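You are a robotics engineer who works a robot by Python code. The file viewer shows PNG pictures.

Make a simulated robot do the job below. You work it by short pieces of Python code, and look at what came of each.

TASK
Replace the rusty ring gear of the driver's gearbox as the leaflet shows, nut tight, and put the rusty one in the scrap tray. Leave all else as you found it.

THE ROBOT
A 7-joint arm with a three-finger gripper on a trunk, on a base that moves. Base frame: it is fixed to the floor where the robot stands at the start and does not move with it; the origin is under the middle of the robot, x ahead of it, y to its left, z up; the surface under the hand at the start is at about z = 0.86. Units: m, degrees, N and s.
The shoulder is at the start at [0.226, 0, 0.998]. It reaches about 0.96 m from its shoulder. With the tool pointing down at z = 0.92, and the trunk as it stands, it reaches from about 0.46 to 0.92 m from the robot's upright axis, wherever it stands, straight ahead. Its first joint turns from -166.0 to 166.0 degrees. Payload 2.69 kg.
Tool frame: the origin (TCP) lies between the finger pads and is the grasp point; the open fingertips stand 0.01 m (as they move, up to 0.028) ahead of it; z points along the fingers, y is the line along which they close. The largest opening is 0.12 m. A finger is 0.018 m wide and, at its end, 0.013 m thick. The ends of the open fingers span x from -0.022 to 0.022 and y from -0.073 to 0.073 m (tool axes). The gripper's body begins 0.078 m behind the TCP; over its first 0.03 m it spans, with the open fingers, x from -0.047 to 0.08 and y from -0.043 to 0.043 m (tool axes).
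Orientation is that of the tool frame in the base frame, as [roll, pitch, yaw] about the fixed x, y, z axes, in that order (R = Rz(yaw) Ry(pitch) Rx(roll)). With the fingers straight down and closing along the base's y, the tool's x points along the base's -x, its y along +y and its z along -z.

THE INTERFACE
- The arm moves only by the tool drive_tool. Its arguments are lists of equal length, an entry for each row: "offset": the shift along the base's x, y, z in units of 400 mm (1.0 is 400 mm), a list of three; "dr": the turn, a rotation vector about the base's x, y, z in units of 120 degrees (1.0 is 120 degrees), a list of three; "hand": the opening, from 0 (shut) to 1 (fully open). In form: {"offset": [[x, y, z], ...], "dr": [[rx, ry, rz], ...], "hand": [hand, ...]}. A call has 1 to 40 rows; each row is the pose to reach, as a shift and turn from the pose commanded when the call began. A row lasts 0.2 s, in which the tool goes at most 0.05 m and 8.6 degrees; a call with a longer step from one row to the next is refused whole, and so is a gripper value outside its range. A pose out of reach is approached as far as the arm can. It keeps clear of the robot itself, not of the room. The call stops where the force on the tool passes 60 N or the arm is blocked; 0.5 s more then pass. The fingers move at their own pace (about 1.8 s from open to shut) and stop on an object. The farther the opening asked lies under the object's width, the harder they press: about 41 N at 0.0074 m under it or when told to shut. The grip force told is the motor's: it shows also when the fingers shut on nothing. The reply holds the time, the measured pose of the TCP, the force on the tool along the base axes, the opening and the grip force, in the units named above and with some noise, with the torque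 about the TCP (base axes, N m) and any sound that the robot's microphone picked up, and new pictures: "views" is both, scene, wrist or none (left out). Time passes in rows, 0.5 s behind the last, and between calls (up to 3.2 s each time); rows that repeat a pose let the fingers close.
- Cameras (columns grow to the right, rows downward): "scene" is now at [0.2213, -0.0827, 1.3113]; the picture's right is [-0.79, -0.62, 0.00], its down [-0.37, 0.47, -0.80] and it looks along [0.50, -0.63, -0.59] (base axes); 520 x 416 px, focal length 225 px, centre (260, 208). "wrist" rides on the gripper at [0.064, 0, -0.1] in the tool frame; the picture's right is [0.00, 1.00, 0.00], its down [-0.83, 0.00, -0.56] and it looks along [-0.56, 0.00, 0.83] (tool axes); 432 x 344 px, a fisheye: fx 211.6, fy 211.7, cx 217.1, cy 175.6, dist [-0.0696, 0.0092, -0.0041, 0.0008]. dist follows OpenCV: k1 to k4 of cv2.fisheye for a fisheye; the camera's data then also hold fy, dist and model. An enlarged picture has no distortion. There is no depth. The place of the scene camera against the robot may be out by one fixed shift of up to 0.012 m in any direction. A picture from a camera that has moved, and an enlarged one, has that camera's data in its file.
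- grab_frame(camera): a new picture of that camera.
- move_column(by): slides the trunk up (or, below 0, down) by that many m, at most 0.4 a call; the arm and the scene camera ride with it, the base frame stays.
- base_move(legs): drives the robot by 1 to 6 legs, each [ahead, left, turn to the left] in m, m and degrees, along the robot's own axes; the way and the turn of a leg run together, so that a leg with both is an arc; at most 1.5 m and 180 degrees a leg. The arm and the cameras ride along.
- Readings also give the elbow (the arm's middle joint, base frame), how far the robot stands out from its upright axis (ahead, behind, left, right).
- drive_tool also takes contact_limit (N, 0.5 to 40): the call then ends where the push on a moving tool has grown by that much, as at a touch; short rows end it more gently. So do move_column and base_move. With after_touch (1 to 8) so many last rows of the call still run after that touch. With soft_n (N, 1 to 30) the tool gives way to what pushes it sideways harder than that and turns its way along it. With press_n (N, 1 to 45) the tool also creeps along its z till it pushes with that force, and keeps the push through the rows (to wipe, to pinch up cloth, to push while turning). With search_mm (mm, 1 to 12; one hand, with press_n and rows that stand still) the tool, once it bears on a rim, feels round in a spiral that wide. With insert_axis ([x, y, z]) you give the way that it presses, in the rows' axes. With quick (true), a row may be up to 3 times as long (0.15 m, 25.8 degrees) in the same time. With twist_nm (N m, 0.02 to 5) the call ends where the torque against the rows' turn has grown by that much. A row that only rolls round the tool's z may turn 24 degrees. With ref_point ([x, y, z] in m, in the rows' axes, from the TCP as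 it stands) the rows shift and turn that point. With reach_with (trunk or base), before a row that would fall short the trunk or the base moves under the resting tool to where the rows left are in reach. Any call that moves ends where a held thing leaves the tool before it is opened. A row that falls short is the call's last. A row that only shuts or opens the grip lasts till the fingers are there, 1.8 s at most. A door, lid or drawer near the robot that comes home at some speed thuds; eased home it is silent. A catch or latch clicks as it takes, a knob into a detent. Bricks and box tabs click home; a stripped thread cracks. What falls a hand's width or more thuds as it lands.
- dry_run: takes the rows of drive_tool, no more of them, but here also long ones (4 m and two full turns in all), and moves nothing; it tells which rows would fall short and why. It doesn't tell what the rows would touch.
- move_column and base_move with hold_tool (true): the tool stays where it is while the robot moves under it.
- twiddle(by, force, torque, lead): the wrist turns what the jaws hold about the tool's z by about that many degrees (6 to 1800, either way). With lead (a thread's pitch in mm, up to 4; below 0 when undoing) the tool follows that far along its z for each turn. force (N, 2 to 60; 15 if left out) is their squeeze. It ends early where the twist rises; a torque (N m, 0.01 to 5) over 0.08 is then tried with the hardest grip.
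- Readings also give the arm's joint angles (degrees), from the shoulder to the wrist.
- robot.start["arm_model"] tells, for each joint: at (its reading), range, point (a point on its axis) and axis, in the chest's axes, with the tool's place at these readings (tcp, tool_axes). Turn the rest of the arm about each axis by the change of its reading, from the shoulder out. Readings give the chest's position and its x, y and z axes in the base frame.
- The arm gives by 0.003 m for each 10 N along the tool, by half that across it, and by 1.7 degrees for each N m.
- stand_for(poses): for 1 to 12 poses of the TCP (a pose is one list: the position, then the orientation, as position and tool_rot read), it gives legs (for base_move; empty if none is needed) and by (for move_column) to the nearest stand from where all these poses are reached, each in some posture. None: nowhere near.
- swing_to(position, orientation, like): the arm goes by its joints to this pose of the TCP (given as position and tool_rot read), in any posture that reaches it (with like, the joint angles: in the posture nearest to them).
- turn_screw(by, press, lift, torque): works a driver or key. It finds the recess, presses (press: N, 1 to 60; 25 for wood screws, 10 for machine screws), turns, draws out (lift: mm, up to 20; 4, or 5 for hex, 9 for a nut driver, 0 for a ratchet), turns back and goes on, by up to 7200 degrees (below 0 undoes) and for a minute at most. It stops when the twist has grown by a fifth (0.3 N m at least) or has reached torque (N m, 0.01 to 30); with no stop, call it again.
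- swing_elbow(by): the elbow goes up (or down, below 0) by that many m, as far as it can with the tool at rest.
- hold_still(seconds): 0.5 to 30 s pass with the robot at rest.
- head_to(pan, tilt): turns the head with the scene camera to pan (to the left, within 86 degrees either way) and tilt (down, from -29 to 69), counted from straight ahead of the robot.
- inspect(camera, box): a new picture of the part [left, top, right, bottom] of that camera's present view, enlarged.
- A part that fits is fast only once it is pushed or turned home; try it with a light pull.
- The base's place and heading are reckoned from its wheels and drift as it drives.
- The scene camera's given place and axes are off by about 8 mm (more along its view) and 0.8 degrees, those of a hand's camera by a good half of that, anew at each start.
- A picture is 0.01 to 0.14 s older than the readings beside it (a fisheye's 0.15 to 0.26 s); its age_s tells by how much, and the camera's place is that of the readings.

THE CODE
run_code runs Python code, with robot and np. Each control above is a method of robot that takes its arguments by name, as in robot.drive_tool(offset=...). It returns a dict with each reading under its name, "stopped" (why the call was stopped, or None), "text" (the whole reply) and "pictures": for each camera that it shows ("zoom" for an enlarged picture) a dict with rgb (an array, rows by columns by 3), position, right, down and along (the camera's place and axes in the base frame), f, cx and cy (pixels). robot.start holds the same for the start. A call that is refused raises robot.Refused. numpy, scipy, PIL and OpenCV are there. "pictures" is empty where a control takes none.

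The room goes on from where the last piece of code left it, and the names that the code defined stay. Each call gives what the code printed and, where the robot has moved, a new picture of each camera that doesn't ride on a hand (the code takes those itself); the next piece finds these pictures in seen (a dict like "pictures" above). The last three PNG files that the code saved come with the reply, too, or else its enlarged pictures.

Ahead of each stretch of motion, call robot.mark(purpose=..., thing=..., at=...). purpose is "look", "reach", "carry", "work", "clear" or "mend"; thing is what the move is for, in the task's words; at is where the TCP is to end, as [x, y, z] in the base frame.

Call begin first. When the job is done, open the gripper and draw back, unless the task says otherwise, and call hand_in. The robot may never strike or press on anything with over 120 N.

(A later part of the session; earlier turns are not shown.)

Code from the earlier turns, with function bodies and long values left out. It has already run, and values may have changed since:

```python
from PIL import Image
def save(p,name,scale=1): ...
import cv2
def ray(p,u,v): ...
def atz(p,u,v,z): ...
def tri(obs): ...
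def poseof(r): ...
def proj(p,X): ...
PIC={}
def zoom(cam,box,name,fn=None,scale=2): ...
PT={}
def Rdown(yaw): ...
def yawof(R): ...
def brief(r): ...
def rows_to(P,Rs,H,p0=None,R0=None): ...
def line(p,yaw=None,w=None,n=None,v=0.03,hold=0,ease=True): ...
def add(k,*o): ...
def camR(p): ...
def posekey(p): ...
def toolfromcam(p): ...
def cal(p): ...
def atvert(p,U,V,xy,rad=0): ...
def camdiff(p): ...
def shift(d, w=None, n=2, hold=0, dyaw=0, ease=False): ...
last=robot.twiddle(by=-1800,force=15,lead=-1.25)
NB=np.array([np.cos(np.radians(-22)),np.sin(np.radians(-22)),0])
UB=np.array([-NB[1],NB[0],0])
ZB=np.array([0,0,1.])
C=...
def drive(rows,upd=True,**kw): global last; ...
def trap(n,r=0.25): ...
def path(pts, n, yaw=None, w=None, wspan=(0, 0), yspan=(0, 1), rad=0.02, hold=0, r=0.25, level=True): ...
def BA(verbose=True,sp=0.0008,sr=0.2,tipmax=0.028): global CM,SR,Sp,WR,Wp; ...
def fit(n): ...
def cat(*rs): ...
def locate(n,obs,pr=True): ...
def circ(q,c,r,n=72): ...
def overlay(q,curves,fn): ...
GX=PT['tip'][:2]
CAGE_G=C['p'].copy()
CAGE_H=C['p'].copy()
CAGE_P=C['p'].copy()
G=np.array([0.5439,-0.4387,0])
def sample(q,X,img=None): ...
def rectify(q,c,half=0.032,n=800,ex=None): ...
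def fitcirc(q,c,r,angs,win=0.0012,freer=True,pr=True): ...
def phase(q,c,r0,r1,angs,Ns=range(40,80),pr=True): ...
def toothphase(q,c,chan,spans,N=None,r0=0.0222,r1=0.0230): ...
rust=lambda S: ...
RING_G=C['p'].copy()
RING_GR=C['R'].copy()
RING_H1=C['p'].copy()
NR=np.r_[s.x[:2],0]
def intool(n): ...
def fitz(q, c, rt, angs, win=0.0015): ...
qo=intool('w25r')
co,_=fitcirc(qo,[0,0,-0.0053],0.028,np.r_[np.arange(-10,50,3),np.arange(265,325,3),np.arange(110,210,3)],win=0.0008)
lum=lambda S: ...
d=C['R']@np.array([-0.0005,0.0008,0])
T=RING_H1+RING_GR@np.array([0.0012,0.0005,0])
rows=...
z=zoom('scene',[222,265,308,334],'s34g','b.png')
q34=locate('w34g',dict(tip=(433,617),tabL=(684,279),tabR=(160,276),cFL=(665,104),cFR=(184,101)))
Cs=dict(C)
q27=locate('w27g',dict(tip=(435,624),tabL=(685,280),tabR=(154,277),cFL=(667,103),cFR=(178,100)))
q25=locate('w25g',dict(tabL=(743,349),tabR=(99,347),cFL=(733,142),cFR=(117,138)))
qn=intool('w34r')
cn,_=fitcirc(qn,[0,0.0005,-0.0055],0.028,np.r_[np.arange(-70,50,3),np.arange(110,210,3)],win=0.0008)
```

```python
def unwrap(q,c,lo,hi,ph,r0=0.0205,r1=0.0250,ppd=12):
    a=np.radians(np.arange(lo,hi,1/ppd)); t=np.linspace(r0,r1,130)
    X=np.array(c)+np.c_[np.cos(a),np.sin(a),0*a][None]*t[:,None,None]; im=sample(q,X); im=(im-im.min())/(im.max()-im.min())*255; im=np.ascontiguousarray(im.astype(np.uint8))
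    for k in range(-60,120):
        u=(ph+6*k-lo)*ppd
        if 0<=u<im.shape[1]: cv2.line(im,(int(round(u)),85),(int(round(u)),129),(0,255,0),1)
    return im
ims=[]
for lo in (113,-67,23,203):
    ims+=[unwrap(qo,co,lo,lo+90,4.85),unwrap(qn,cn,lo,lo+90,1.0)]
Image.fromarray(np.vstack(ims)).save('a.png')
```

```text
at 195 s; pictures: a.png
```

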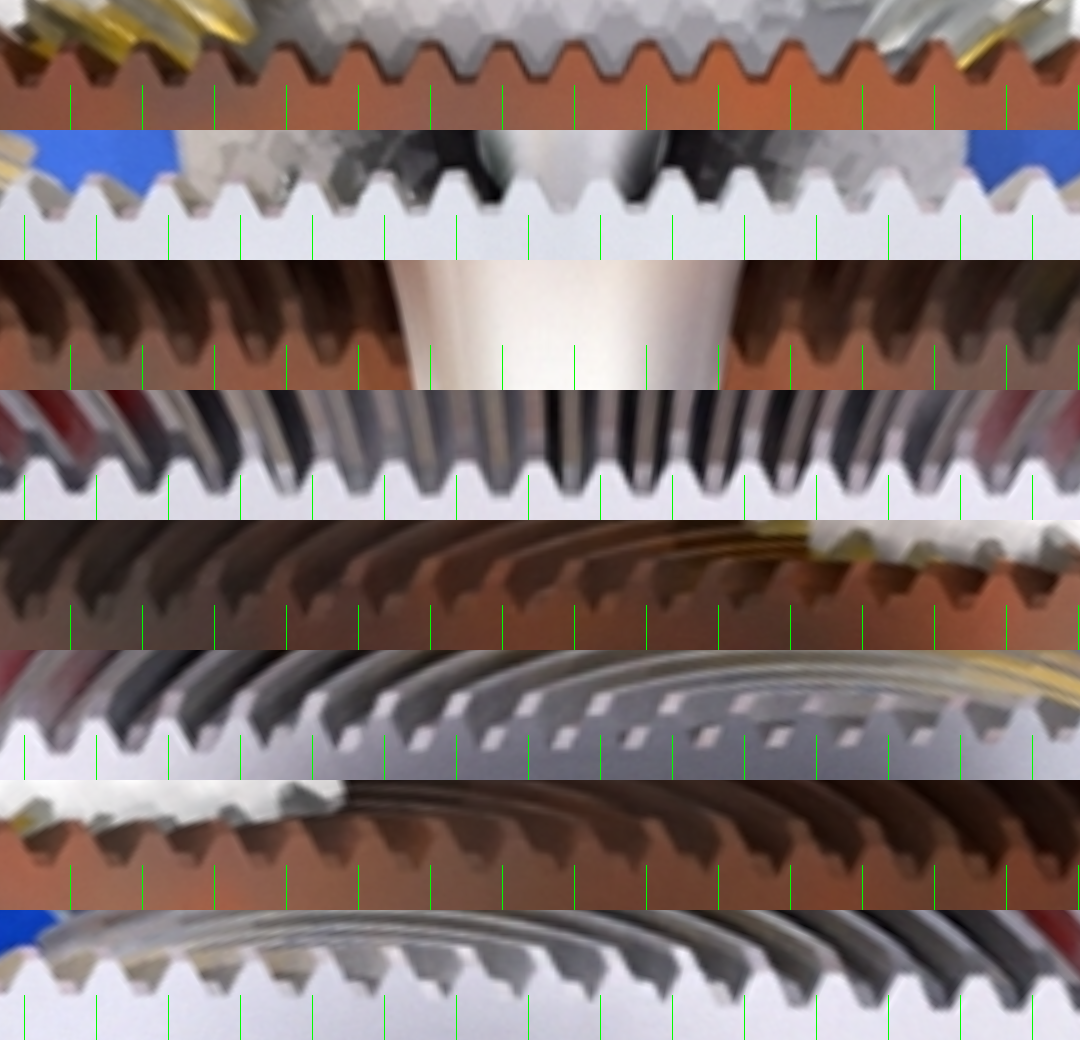

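```python
def shift6(d,rv,n=2,w=None,hold=0):
    r=shift(d,w=w,n=n,hold=hold); s=np.r_[np.arange(1,n+1)/n,np.ones(hold)]
    r['dr']=[(np.array(rv)*a/120).tolist() for a in s]; return r
def tiltrv(dn,du): # rotation vector (deg) that moves the tool's z (down) toward +n, +u
    return np.cross([0,0,-1.],dn*NB+du*UB)
rv=tiltrv(-0.28,0.2)+[0,0,-2.25]
drive(shift6(0.00175*NB+0.00015*UB+[0,0,-0.004],rv,n=3))
z=zoom('wrist',[140,70,300,230],'w35g','a.png'); camdiff(z)
z=zoom('wrist',[172,125,268,221],'w35r')
z=zoom('scene',[235,285,295,333],'s35g','b.png')
```

```text
t 196.5 pos [0.5451, -0.4388, 0.9898] rot [-179.9, -0.1, 155.6] F [-0.3, 1.0, -3.1] M [-0.02, -0.02, -0.01] w 0.055 ff 29.0 j7 102.9 stop None
   > joints allow a turn about the tool's z of: [70.0, -280.0]
   est [ 0.5447 -0.4388  0.9899] yaw 515.8 tilt [-0.05  0.1 ] meas-est [ 0.6  0.  -0.2] [-0.17  0.09 -0.26] elbow [0.5827, -0.0975, 1.1205]
cam-tool [2.42 0.16 0.33] [-0.04  0.11 -0.32]
at 196 s; pictures: scene, a.png, b.png
```

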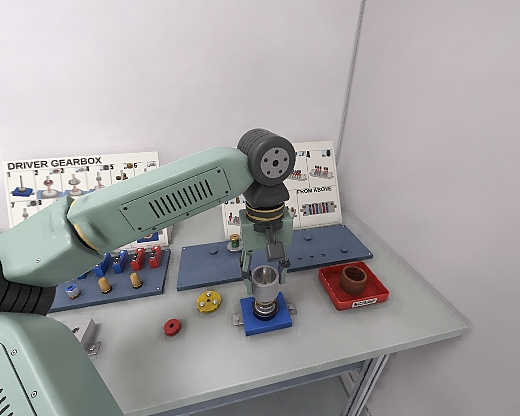

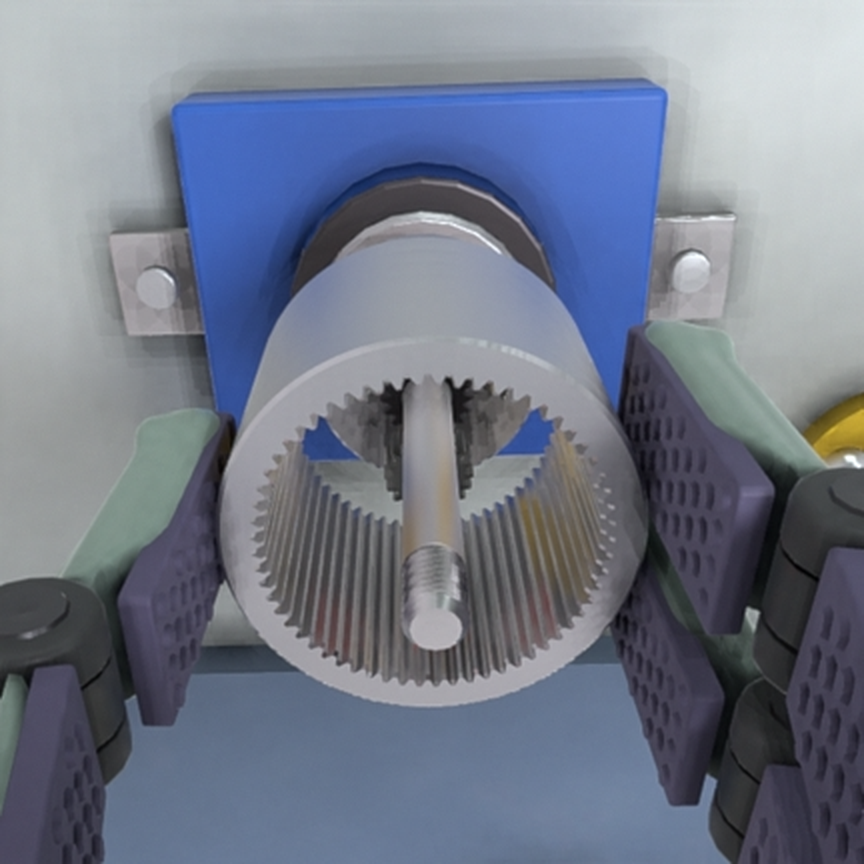

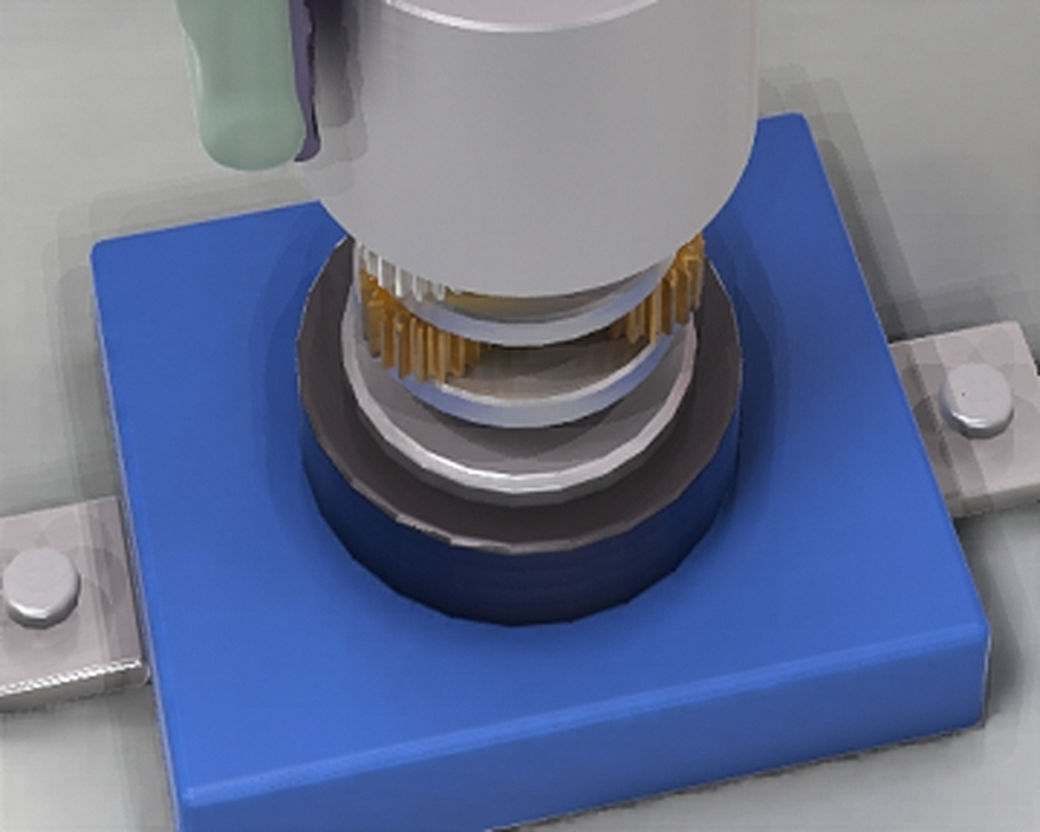

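```python
def ringrep(nm,q):
    zt=q['tp'][2]-0.0053
    c,r=fitcirc(q,[*GX,zt],0.028,np.r_[np.arange(-70,-30,3),np.arange(-12,50,3),np.arange(110,210,3)],win=0.0012,pr=False)
    cb,rb=fitcirc(q,[*GX,zt-0.0445],0.0279,np.r_[np.arange(110,207,2)],win=0.0012,pr=False,freer=False)
    print(nm,'top',((c-PT['tip'])@np.c_[NB,UB]*1000).round(2),round(r*1000,2),'bottom',((cb-PT['tip'])@np.c_[NB,UB]*1000).round(2),'yaw',yawof(q['tR']).round(2),'tilt',(np.degrees(q['tR'][:,2]@np.c_[NB,UB])).round(2))
q35=locate('w35g',dict(tip=(436,629),tabL=(691,272),tabR=(157,288),cFL=(665,94),cFR=(174,110)))
ringrep('new35',q35)
```

```text
w35g tool [ 0.5446 -0.4392  0.9893] d [-0.07 -0.37 -0.62] [-0.23 -0.1   0.04] res 0.8 tip in tool [ -0.39   0.65 -12.09] axis@0.95 [-0.29  0.75 44.32]
new35 top [-0.68 -0.11] 27.91 bottom [-0.44 -0.42] yaw 155.87 tilt [ 0.09 -0.1 ]
at 196 s; pictures: none, as the robot has not moved
```

```python
robot.mark(purpose='work',thing='new ring gear',at=RING_G.tolist())
drive(cat(shift(0.00045*UB+0.00015*NB+[0,0,-0.001],n=1),shift([0,0,-0.047],n=24)),contact_limit=4)
z=zoom('wrist',[140,70,300,230],'w36g','a.png'); camdiff(z)
z=zoom('wrist',[172,125,268,221],'w36r','c.png')
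z=zoom('scene',[222,265,308,334],'s36g','b.png')
```

```text
t 202.3 pos [0.5448, -0.4382, 0.9434] rot [-179.9, -0.1, 155.6] F [-0.2, 0.2, -3.0] M [0.02, -0.02, -0.02] w 0.055 ff 29.0 j7 102.1 stop stopped in row 25: the force on the tool changed by as much as was asked; the commanded pose now lies on the row's line, as far along as the tool got
   > joints allow a turn about the tool's z of: [70.0, -280.0]
   > stopped in row 25: the force on the tool changed by as much as was asked; the commanded pose now lies on the row's line, as far along as the tool got
   est [ 0.5449 -0.4384  0.9434] yaw 515.8 tilt [-0.06  0.08] meas-est [-0.2  0.3  0. ] [-0.15  0.08 -0.23] elbow [0.592, -0.0876, 1.099]
cam-tool [-0.29  1.05 -0.32] [ 0.09  0.06 -0.26]
at 202 s; pictures: scene, a.png, c.png, b.png
```

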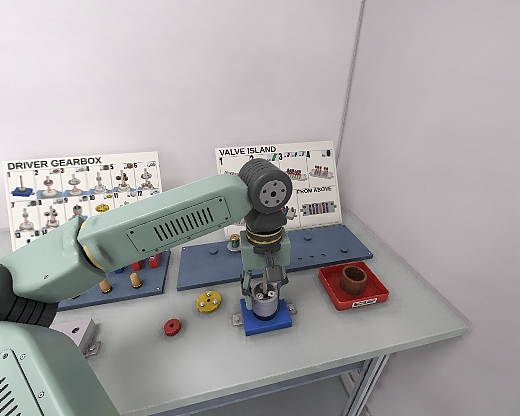

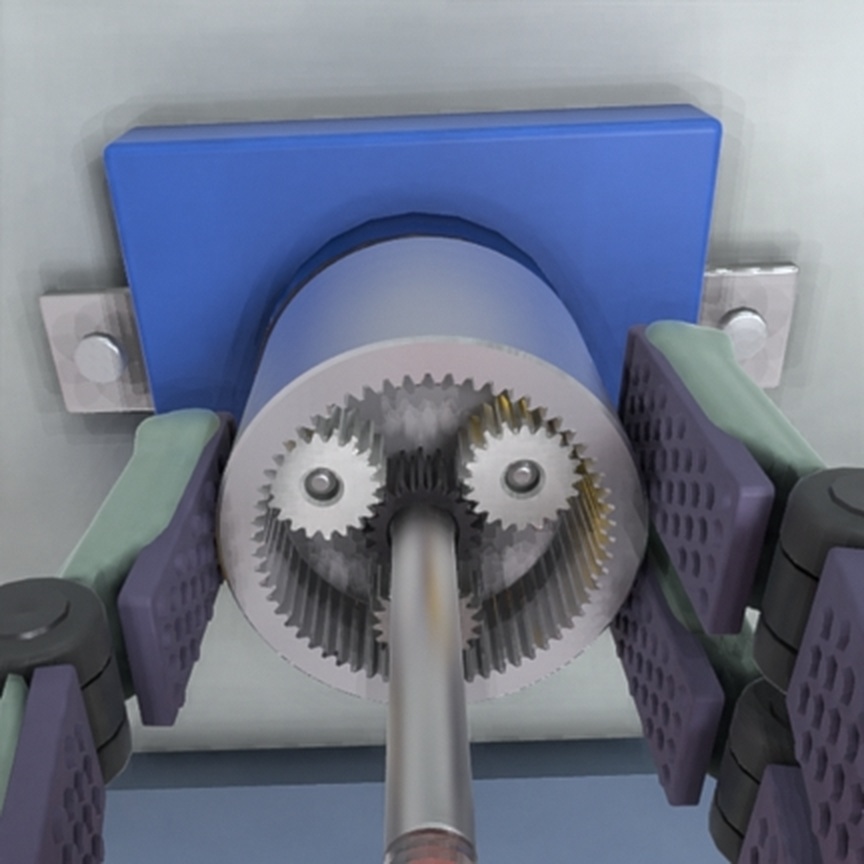

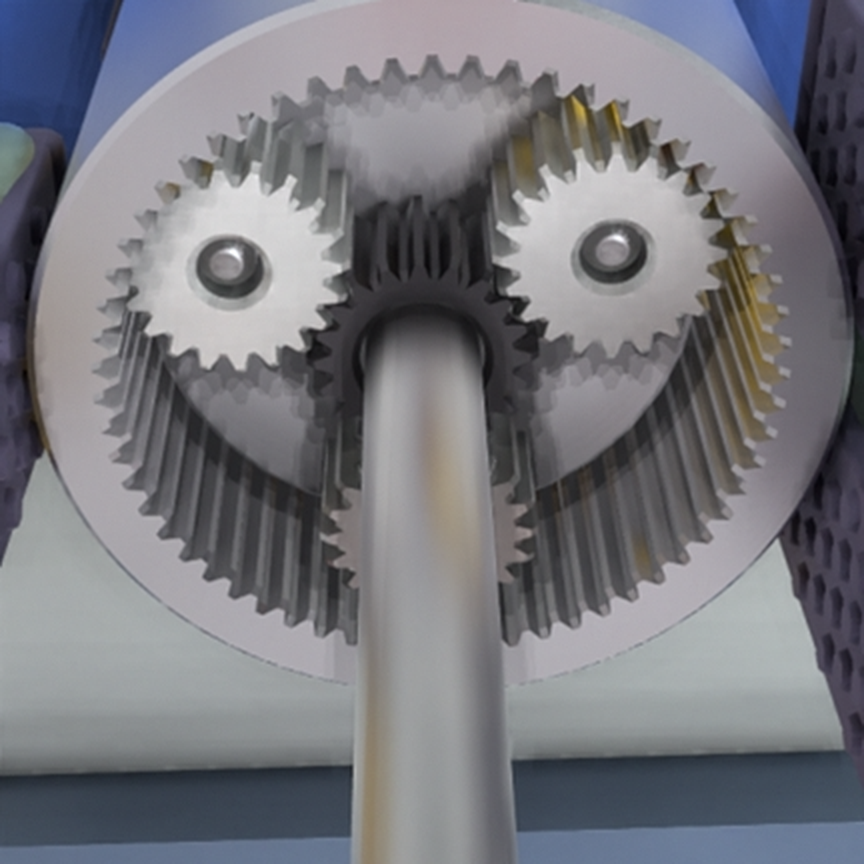

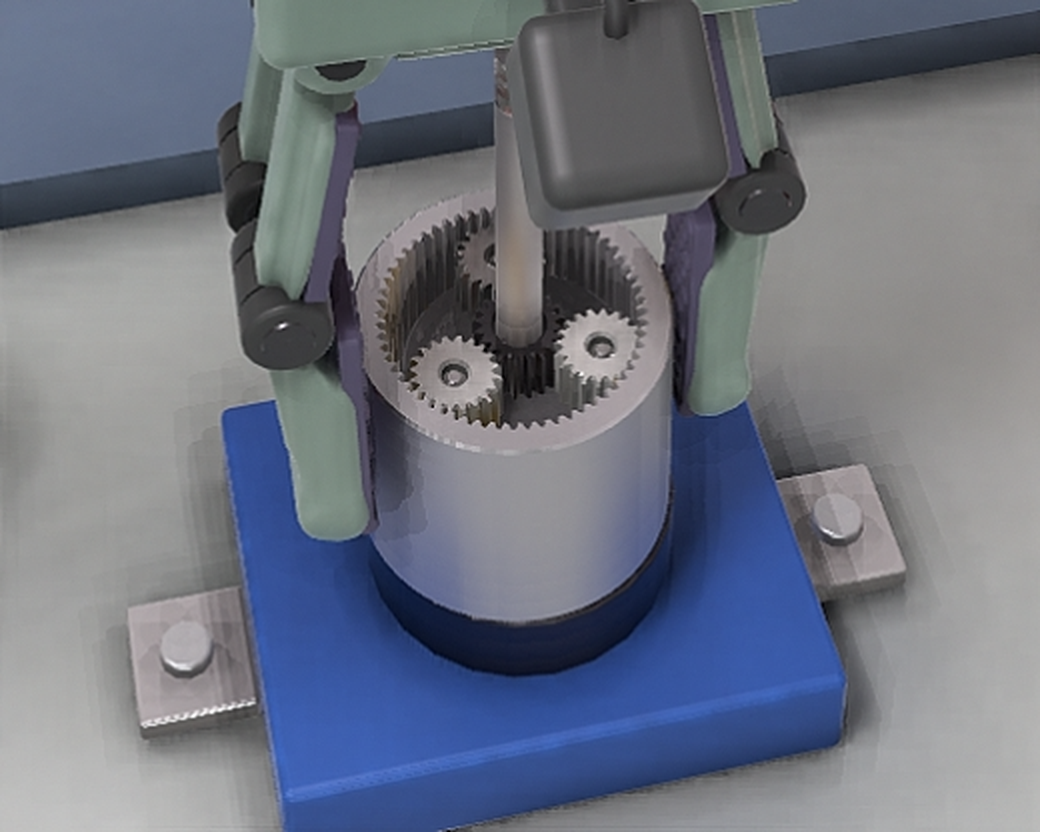

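```python
q36=locate('w36g',dict(tabL=(744,332),tabR=(99,358),cFL=(720,127),cFR=(107,150)))
ringrep('new36',q36); ringrep('old25',q25)
Cs=dict(C); C['p']=RING_G.copy(); C['R']=RING_GR.copy(); q24=locate('w24g',dict(tabR=(95,348),cFL=(729,141),cFR=(112,138))); C.update(Cs); ringrep('old24',q24)
Image.fromarray(np.hstack([np.asarray(PIC['s24g']['rgb'])[:,130:390],np.asarray(PIC['s36g']['rgb'])[:,130:390]]).astype(np.uint8)).resize((1040,832),Image.LANCZOS).save('a.png')
```

```text
w36g tool [ 0.5456 -0.4389  0.9441] d [ 0.71 -0.5   0.7 ] [ 0.06 -0.21 -0.35] res 2.4 tip in tool [  0.39   0.16 -57.31] axis@0.95 [ 0.46 -0.03 -0.9 ]
new36 top [0.01 0.66] 27.81 bottom [0.44 0.52] yaw 155.45 tilt [0.09 0.19]
old25 top [-0.38  0.35] 27.98 bottom [0.06 0.36] yaw 157.92 tilt [0.25 0.08]
w24g tool [ 0.5453 -0.4381  0.9433] d [ 1.59  1.05 -0.72] [ 0.07 -0.02 -0.08] res 0.2 tip in tool [ -0.26  -0.6  -58.07] axis@0.95 [-0.13 -0.6  -1.67]
old24 top [-0.17  0.14] 28.07 bottom [0.08 0.09] yaw 157.99 tilt [0.14 0.  ]
at 202 s; pictures: a.png
```

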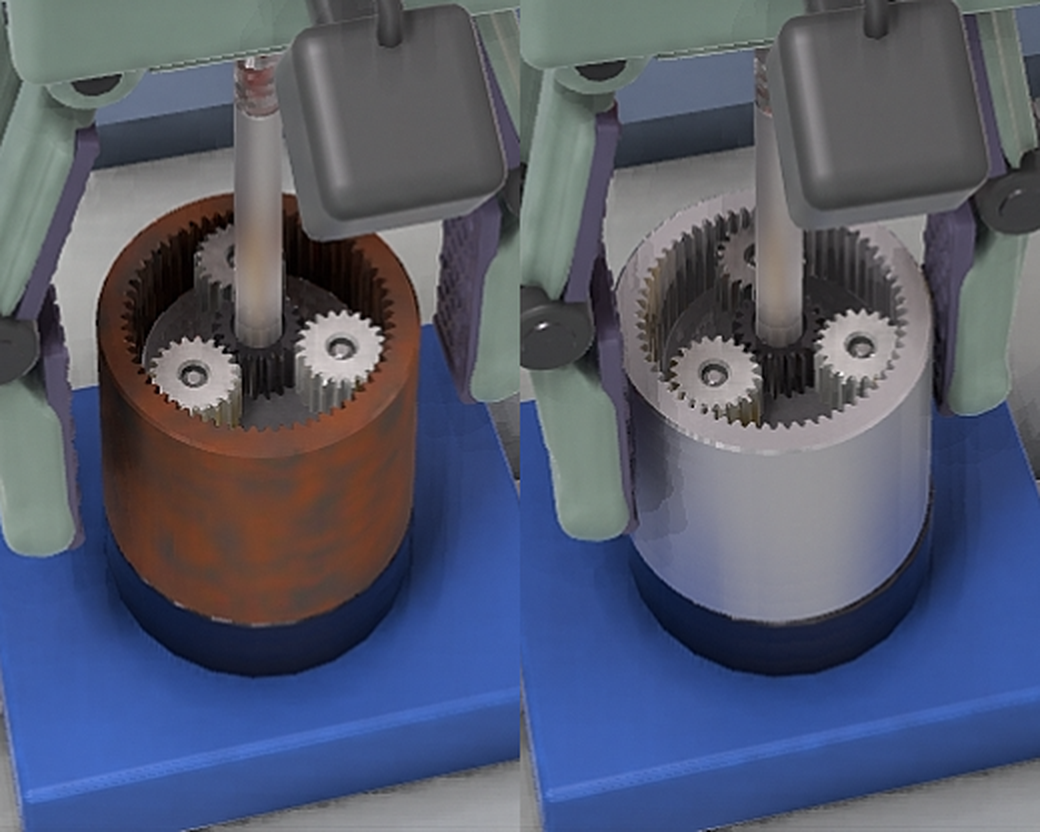

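```python
drive(cat(shift(-0.0013*UB-0.0002*NB,n=2),shift([0,0,-0.005],n=6)),contact_limit=6)
z=zoom('wrist',[140,70,300,230],'w37g','a.png'); camdiff(z)
z=zoom('wrist',[172,125,268,221],'w37r','c.png')
z=zoom('scene',[222,265,308,334],'s37g')
Image.fromarray(np.hstack([np.asarray(PIC['s24g']['rgb'])[:,130:390],np.asarray(PIC['s37g']['rgb'])[:,130:390]]).astype(np.uint8)).resize((1040,832),Image.LANCZOS).save('b.png')
```

```text
t 204.2 pos [0.5445, -0.44, 0.9439] rot [179.9, 0.1, 155.6] F [0.8, 0.1, -1.7] M [0.02, 0.0, 0.01] w 0.055 ff 29.2 j7 101.7 stop stopped in row 7: the force on the tool changed by as much as was asked; the commanded pose now lies on the row's line, as far along as the tool got
   > joints allow a turn about the tool's z of: [70.0, -280.0]
   > stopped in row 7: the force on the tool changed by as much as was asked; the commanded pose now lies on the row's line, as far along as the tool got
   est [ 0.5443 -0.4397  0.9439] yaw 515.8 tilt [-0.04  0.08] meas-est [ 0.3 -0.5  0. ] [-0.03 -0.19 -0.21] elbow [0.5919, -0.0914, 1.0999]
cam-tool [ 2.28  1.46 -1.09] [ 0.09  0.2  -0.21]
at 204 s; pictures: scene, a.png, c.png, b.png
```

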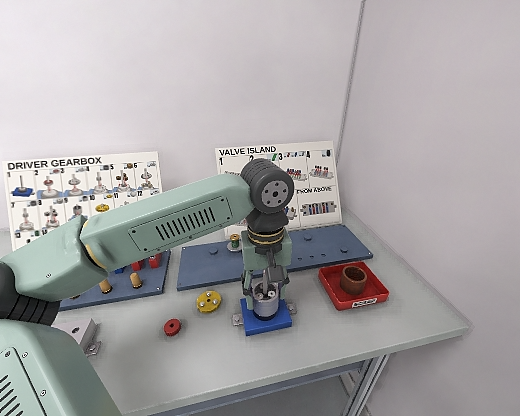

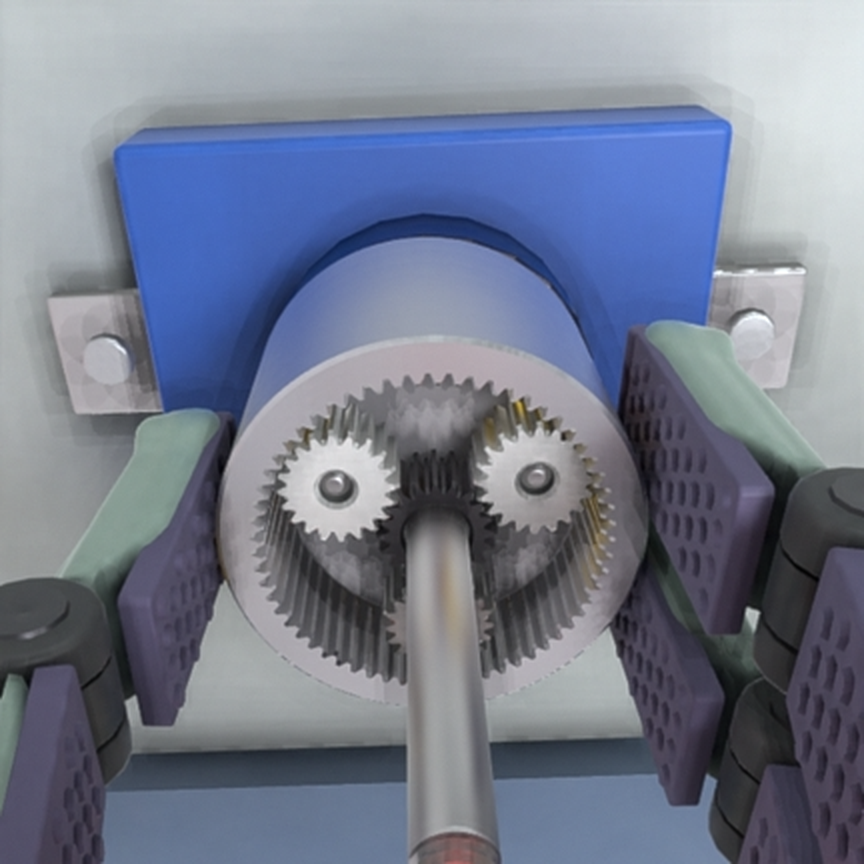

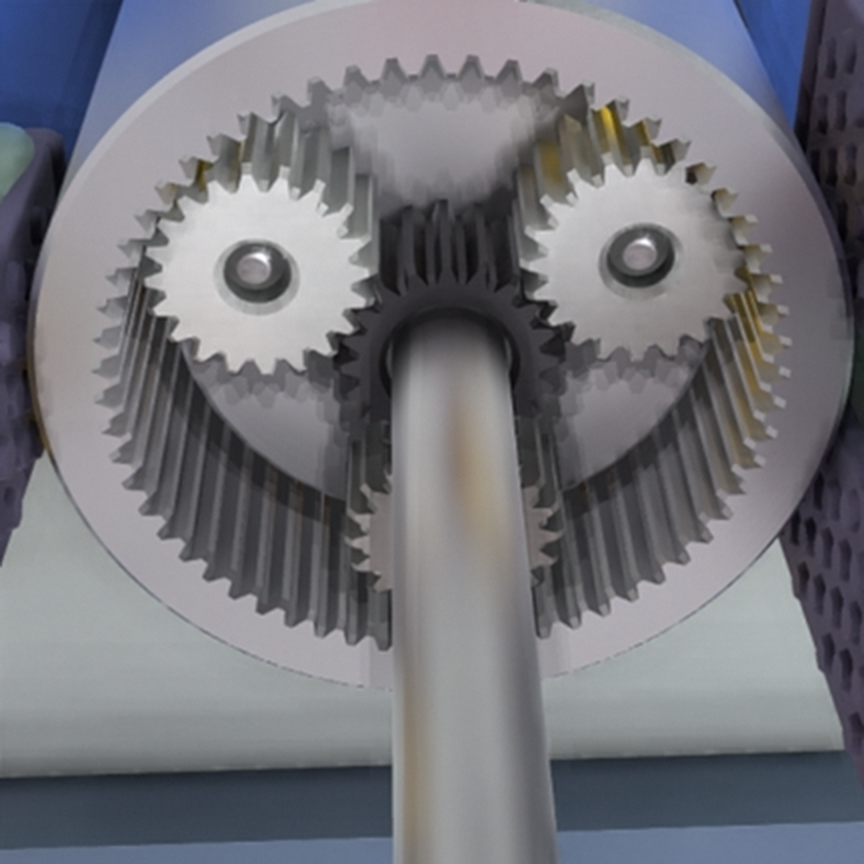

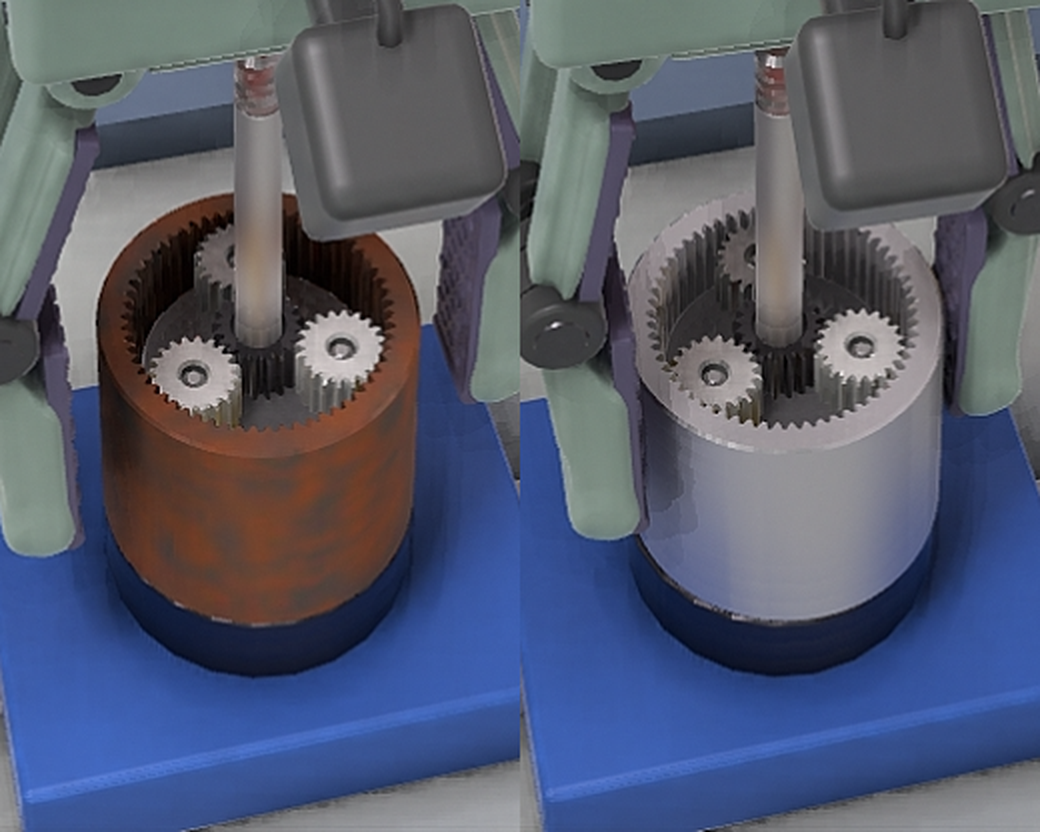

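```python
robot.mark(purpose='clear',thing='new ring gear',at=(C['p']+[0,0,0.09]).tolist())
drive(cat(shift(0.0004*UB+[0,0,-0.0003],n=1,hold=1),shift([0,0,0],w=0.070,n=1)))
z=zoom('wrist',[140,70,300,230],'w38g','a.png'); camdiff(z)
z=zoom('scene',[222,265,308,334],'s38g')
Image.fromarray(np.hstack([np.asarray(PIC['s24g']['rgb'])[:,130:390],np.asarray(PIC['s38g']['rgb'])[:,130:390]]).astype(np.uint8)).resize((1040,832),Image.LANCZOS).save('b.png')
z=zoom('scene',[150,275,236,344],'s38c','c.png')
```

```text
t 205.0 pos [0.5448, -0.44, 0.9435] rot [179.9, 0.1, 155.6] F [-0.4, -1.1, 0.2] M [0.02, -0.01, 0.01] w 0.0697 ff 0.5 j7 101.8 stop None
   > mean force: [0.12, -0.38, 0.02]
   > joints allow a turn about the tool's z of: [70.0, -280.0]
   est [ 0.5446 -0.4395  0.9436] yaw 515.8 tilt [-0.02  0.08] meas-est [ 0.3 -0.7 -0.1] [-0.03 -0.17 -0.18] elbow [0.5885, -0.0892, 1.1007]
cam-tool [ 1.74  2.54 -0.45] [ 0.04  0.14 -0.24]
at 205 s; pictures: scene, a.png, b.png, c.png
```

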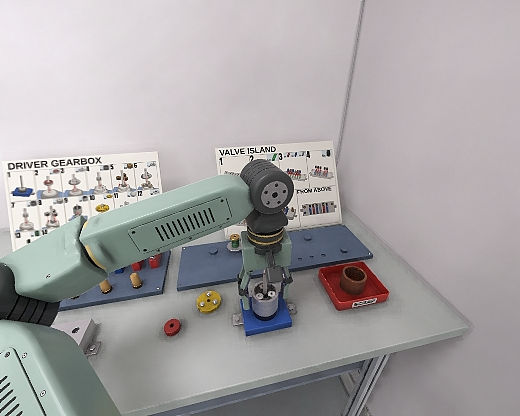

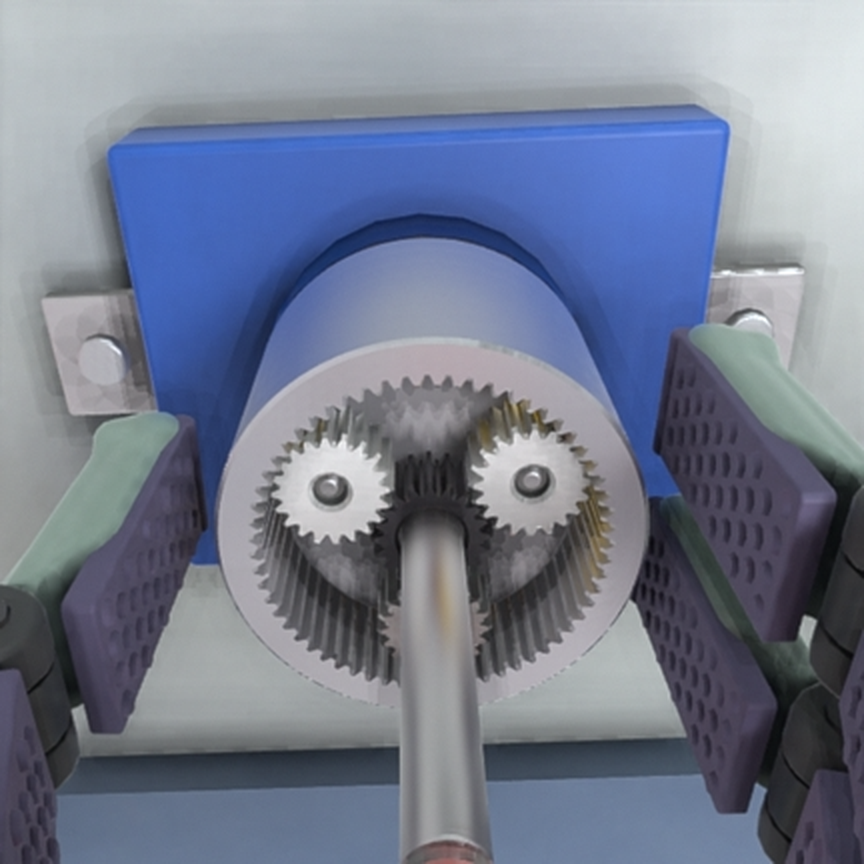

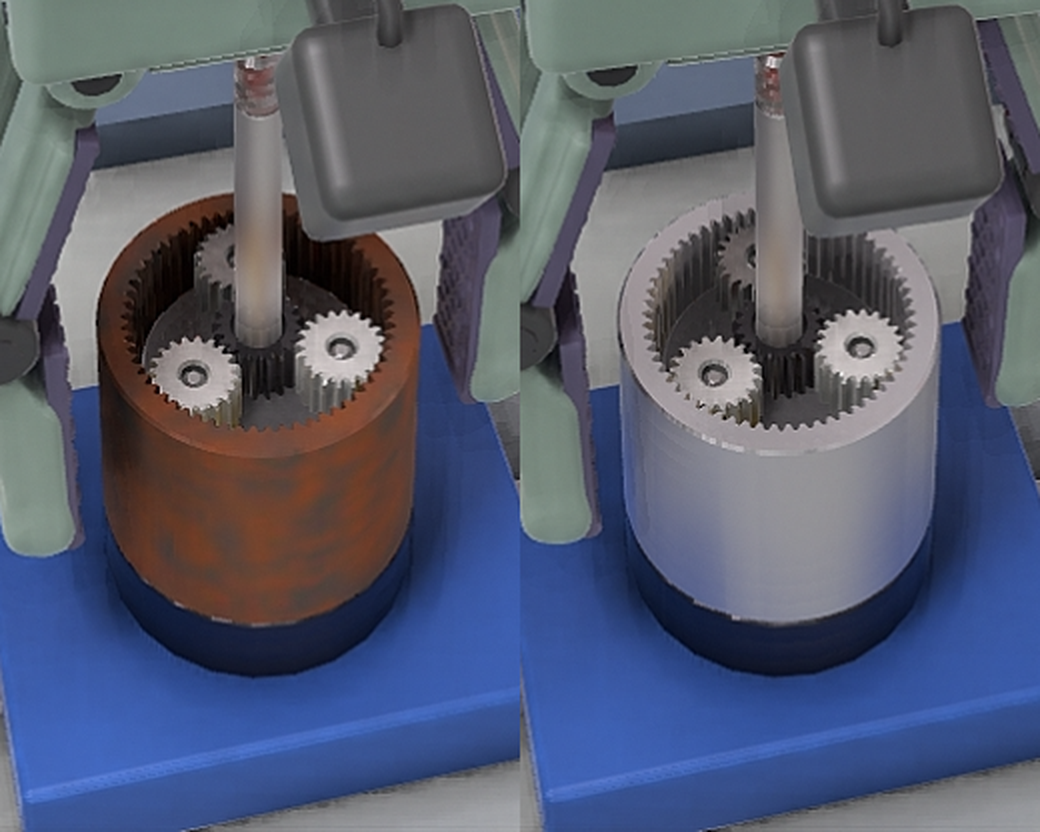

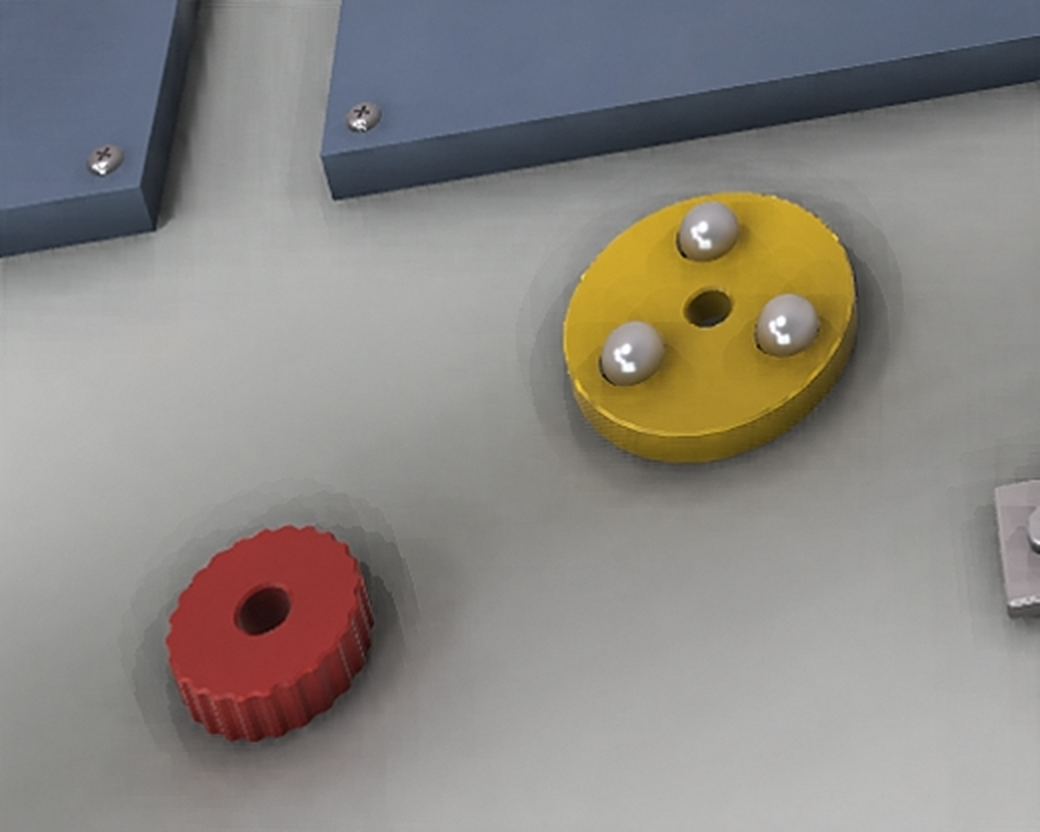

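```python
robot.mark(purpose='reach',thing='ball cage with balls',at=CAGE_P.tolist())
rows=path([C['p']*[1,1,0]+[0,0,1.058],CAGE_P*[1,1,0]+[0,0,1.045],CAGE_P*[1,1,0]+[0,0,0.910]],19,yaw=518.1,w=0.068,wspan=(0.5,0.8),yspan=(0.3,0.8),rad=[0.035,0.07],level=False)
print(((np.array(rows['offset'])*0.4+C['p']-G)@np.c_[NB,UB,ZB]).round(3)[4:14])
drive(rows)
z=zoom('wrist',[140,70,300,230],'w39c','a.png'); camdiff(z)
qc=intool('w39c'); cc=fitz(qc,[0,0,-0.041],0.0279,np.r_[np.arange(-110,70,3)],win=0.003)
qc0=intool('w21g'); cc0=fitz(qc0,[0,0,-0.0195],0.0279,np.r_[np.arange(-80,40,3),np.arange(100,120,3),np.arange(196,216,3)],win=0.001)
```

```text
[[ 0.001 -0.     1.008]
 [ 0.001  0.     1.032]
 [ 0.007  0.012  1.052]
 [ 0.017  0.033  1.054]
 [ 0.028  0.055  1.052]
 [ 0.038  0.077  1.048]
 [ 0.048  0.097  1.039]
 [ 0.055  0.112  1.021]
 [ 0.059  0.12   0.998]
 [ 0.06   0.122  0.974]]
t 209.2 pos [0.6464, -0.3477, 0.9091] rot [-180.0, -0.1, 158.2] F [-0.2, -1.0, 0.0] M [0.01, -0.01, -0.01] w 0.0687 ff 0.1 j7 123.0 stop None
   > joints allow a turn about the tool's z of: [50.0, -120.0]
   est [ 0.6455 -0.3479  0.9098] yaw 518.1 tilt [-0.03  0.07] meas-est [ 1.2  0.3 -0.9] [-0.04  0.07  0.1 ] elbow [0.5457, -0.0036, 1.0959]
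cam-tool [ 2.14 -0.31 -0.06] [ 0.01  0.02 -0.21]
circle [ 0.0003  0.0005 -0.0427] r 27.89 med res 0.058 in tool [-0.04  0.58 42.74]
circle [-0.002   0.0011 -0.0181] r 27.91 med res 0.142 in tool [ 2.26  0.32 18.15]
at 209 s; pictures: scene, a.png
```

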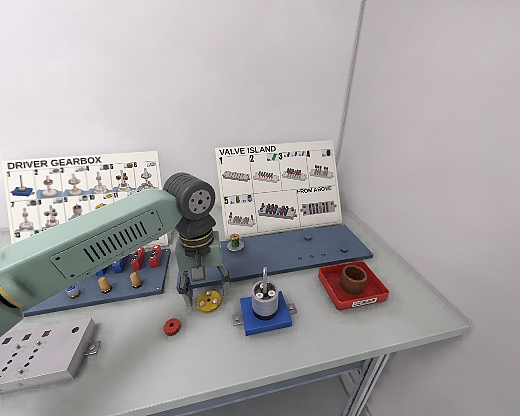

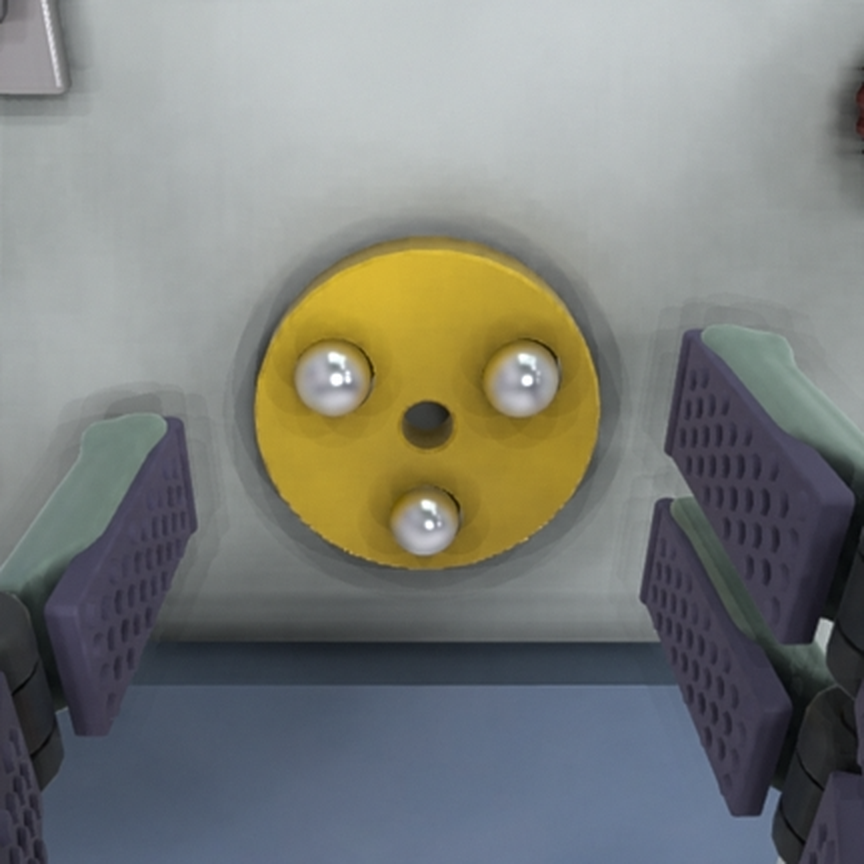

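```python
d=C['R']@np.array([0.0,0.0002,0]); d[2]=CAGE_P[2]-C['p'][2]
drive(cat(shift(d,w=0.064,n=4,ease=True),shift([0,0,0],w=0.058,n=1),shift([0,0,0],w=0.0512,n=1,hold=2)))
z=zoom('wrist',[140,70,300,230],'w40c','a.png'); camdiff(z)
```

```text
t 211.6 pos [0.645, -0.348, 0.8875] rot [179.9, -0.1, 158.2] F [0.5, -0.2, -0.2] M [-0.01, 0.02, -0.02] w 0.0554 ff 15.4 j7 122.5 stop None
   > mean force: [-0.24, -0.11, 0.33]
   > joints allow a turn about the tool's z of: [50.0, -300.0]
   est [ 0.6454 -0.3478  0.8888] yaw 518.1 tilt [-0.03  0.08] meas-est [-0.5 -0.3 -1.6] [0.06 0.02 0.09] elbow [0.5419, -0.002, 1.086]
cam-tool [ 2.1   0.27 -0.34] [ 0.01 -0.05 -0.11]
at 212 s; pictures: scene, a.png
```

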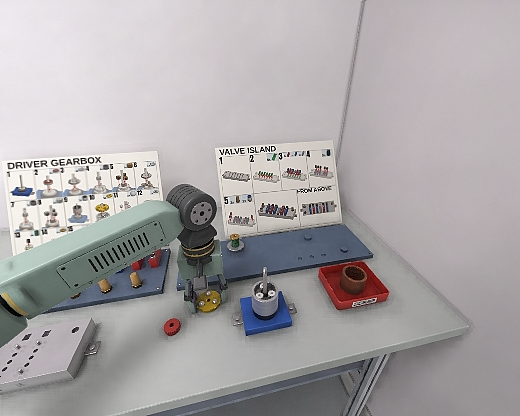

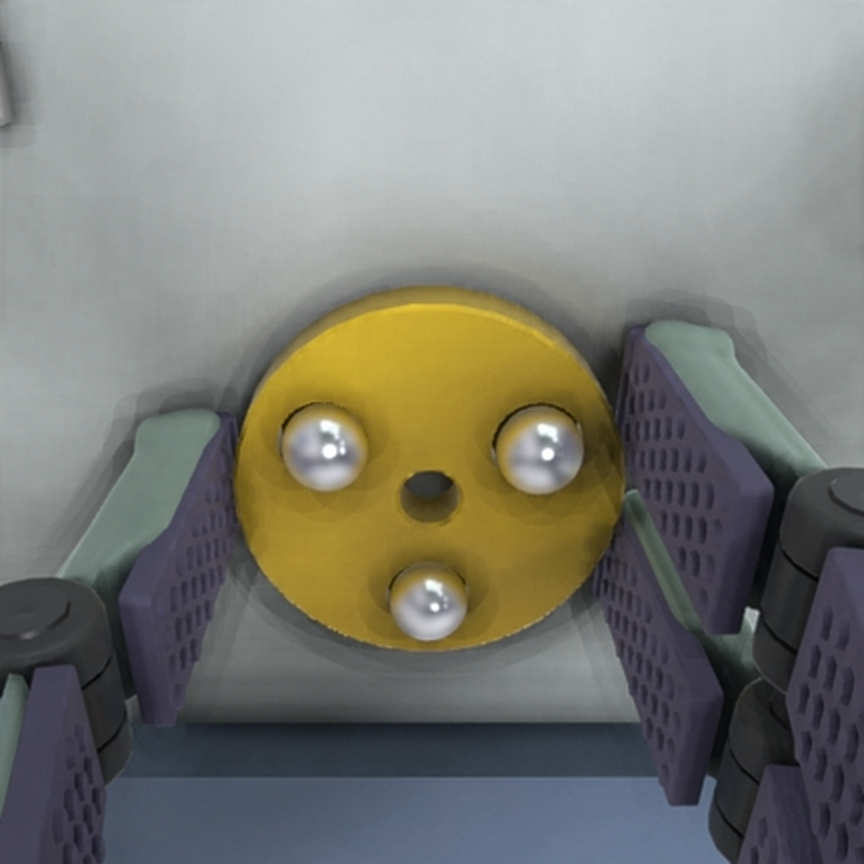

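```python
robot.mark(purpose='carry',thing='ball cage with balls',at=CAGE_G.tolist())
T=CAGE_H*[1,1,0]-0.0005*NB
rows=path([C['p']*[1,1,0]+[0,0,1.05],T+[0,0,1.05],T+[0,0,1.036]],21,rad=[0.07,0.012],r=0.33,level=False)
print(((np.array(rows['offset'])*0.4+C['p']-G)@np.c_[NB,UB,ZB]).round(3)[8:])
drive(rows)
z=zoom('wrist',[140,70,300,230],'w41g','a.png'); camdiff(z)
z=zoom('scene',[222,245,308,314],'s41g','b.png')
```

```text
[[ 0.059  0.121  0.999]
 [ 0.057  0.116  1.018]
 [ 0.052  0.105  1.034]
 [ 0.044  0.09   1.045]
 [ 0.035  0.073  1.049]
 [ 0.027  0.055  1.05 ]
 [ 0.018  0.038  1.05 ]
 [ 0.011  0.024  1.05 ]
 [ 0.005  0.012  1.05 ]
 [ 0.001  0.004  1.048]
 [-0.     0.     1.042]
 [-0.001 -0.     1.037]
 [-0.001 -0.     1.036]]
t 216.2 pos [0.5431, -0.4387, 1.0349] rot [179.9, -0.1, 158.2] F [-0.7, -0.3, -0.2] M [-0.02, 0.0, 0.0] w 0.0554 ff 14.9 j7 105.5 stop None
   > joints allow a turn about the tool's z of: [70.0, -280.0]
   est [ 0.5433 -0.4386  1.0357] yaw 518.1 tilt [-0.04  0.08] meas-est [-0.3 -0.2 -1.1] [0.05 0.02 0.08] elbow [0.5541, -0.0911, 1.1776]
cam-tool [ 1.2   2.17 -0.66] [-0.03 -0.16 -0.25]
at 216 s; pictures: scene, a.png, b.png
```

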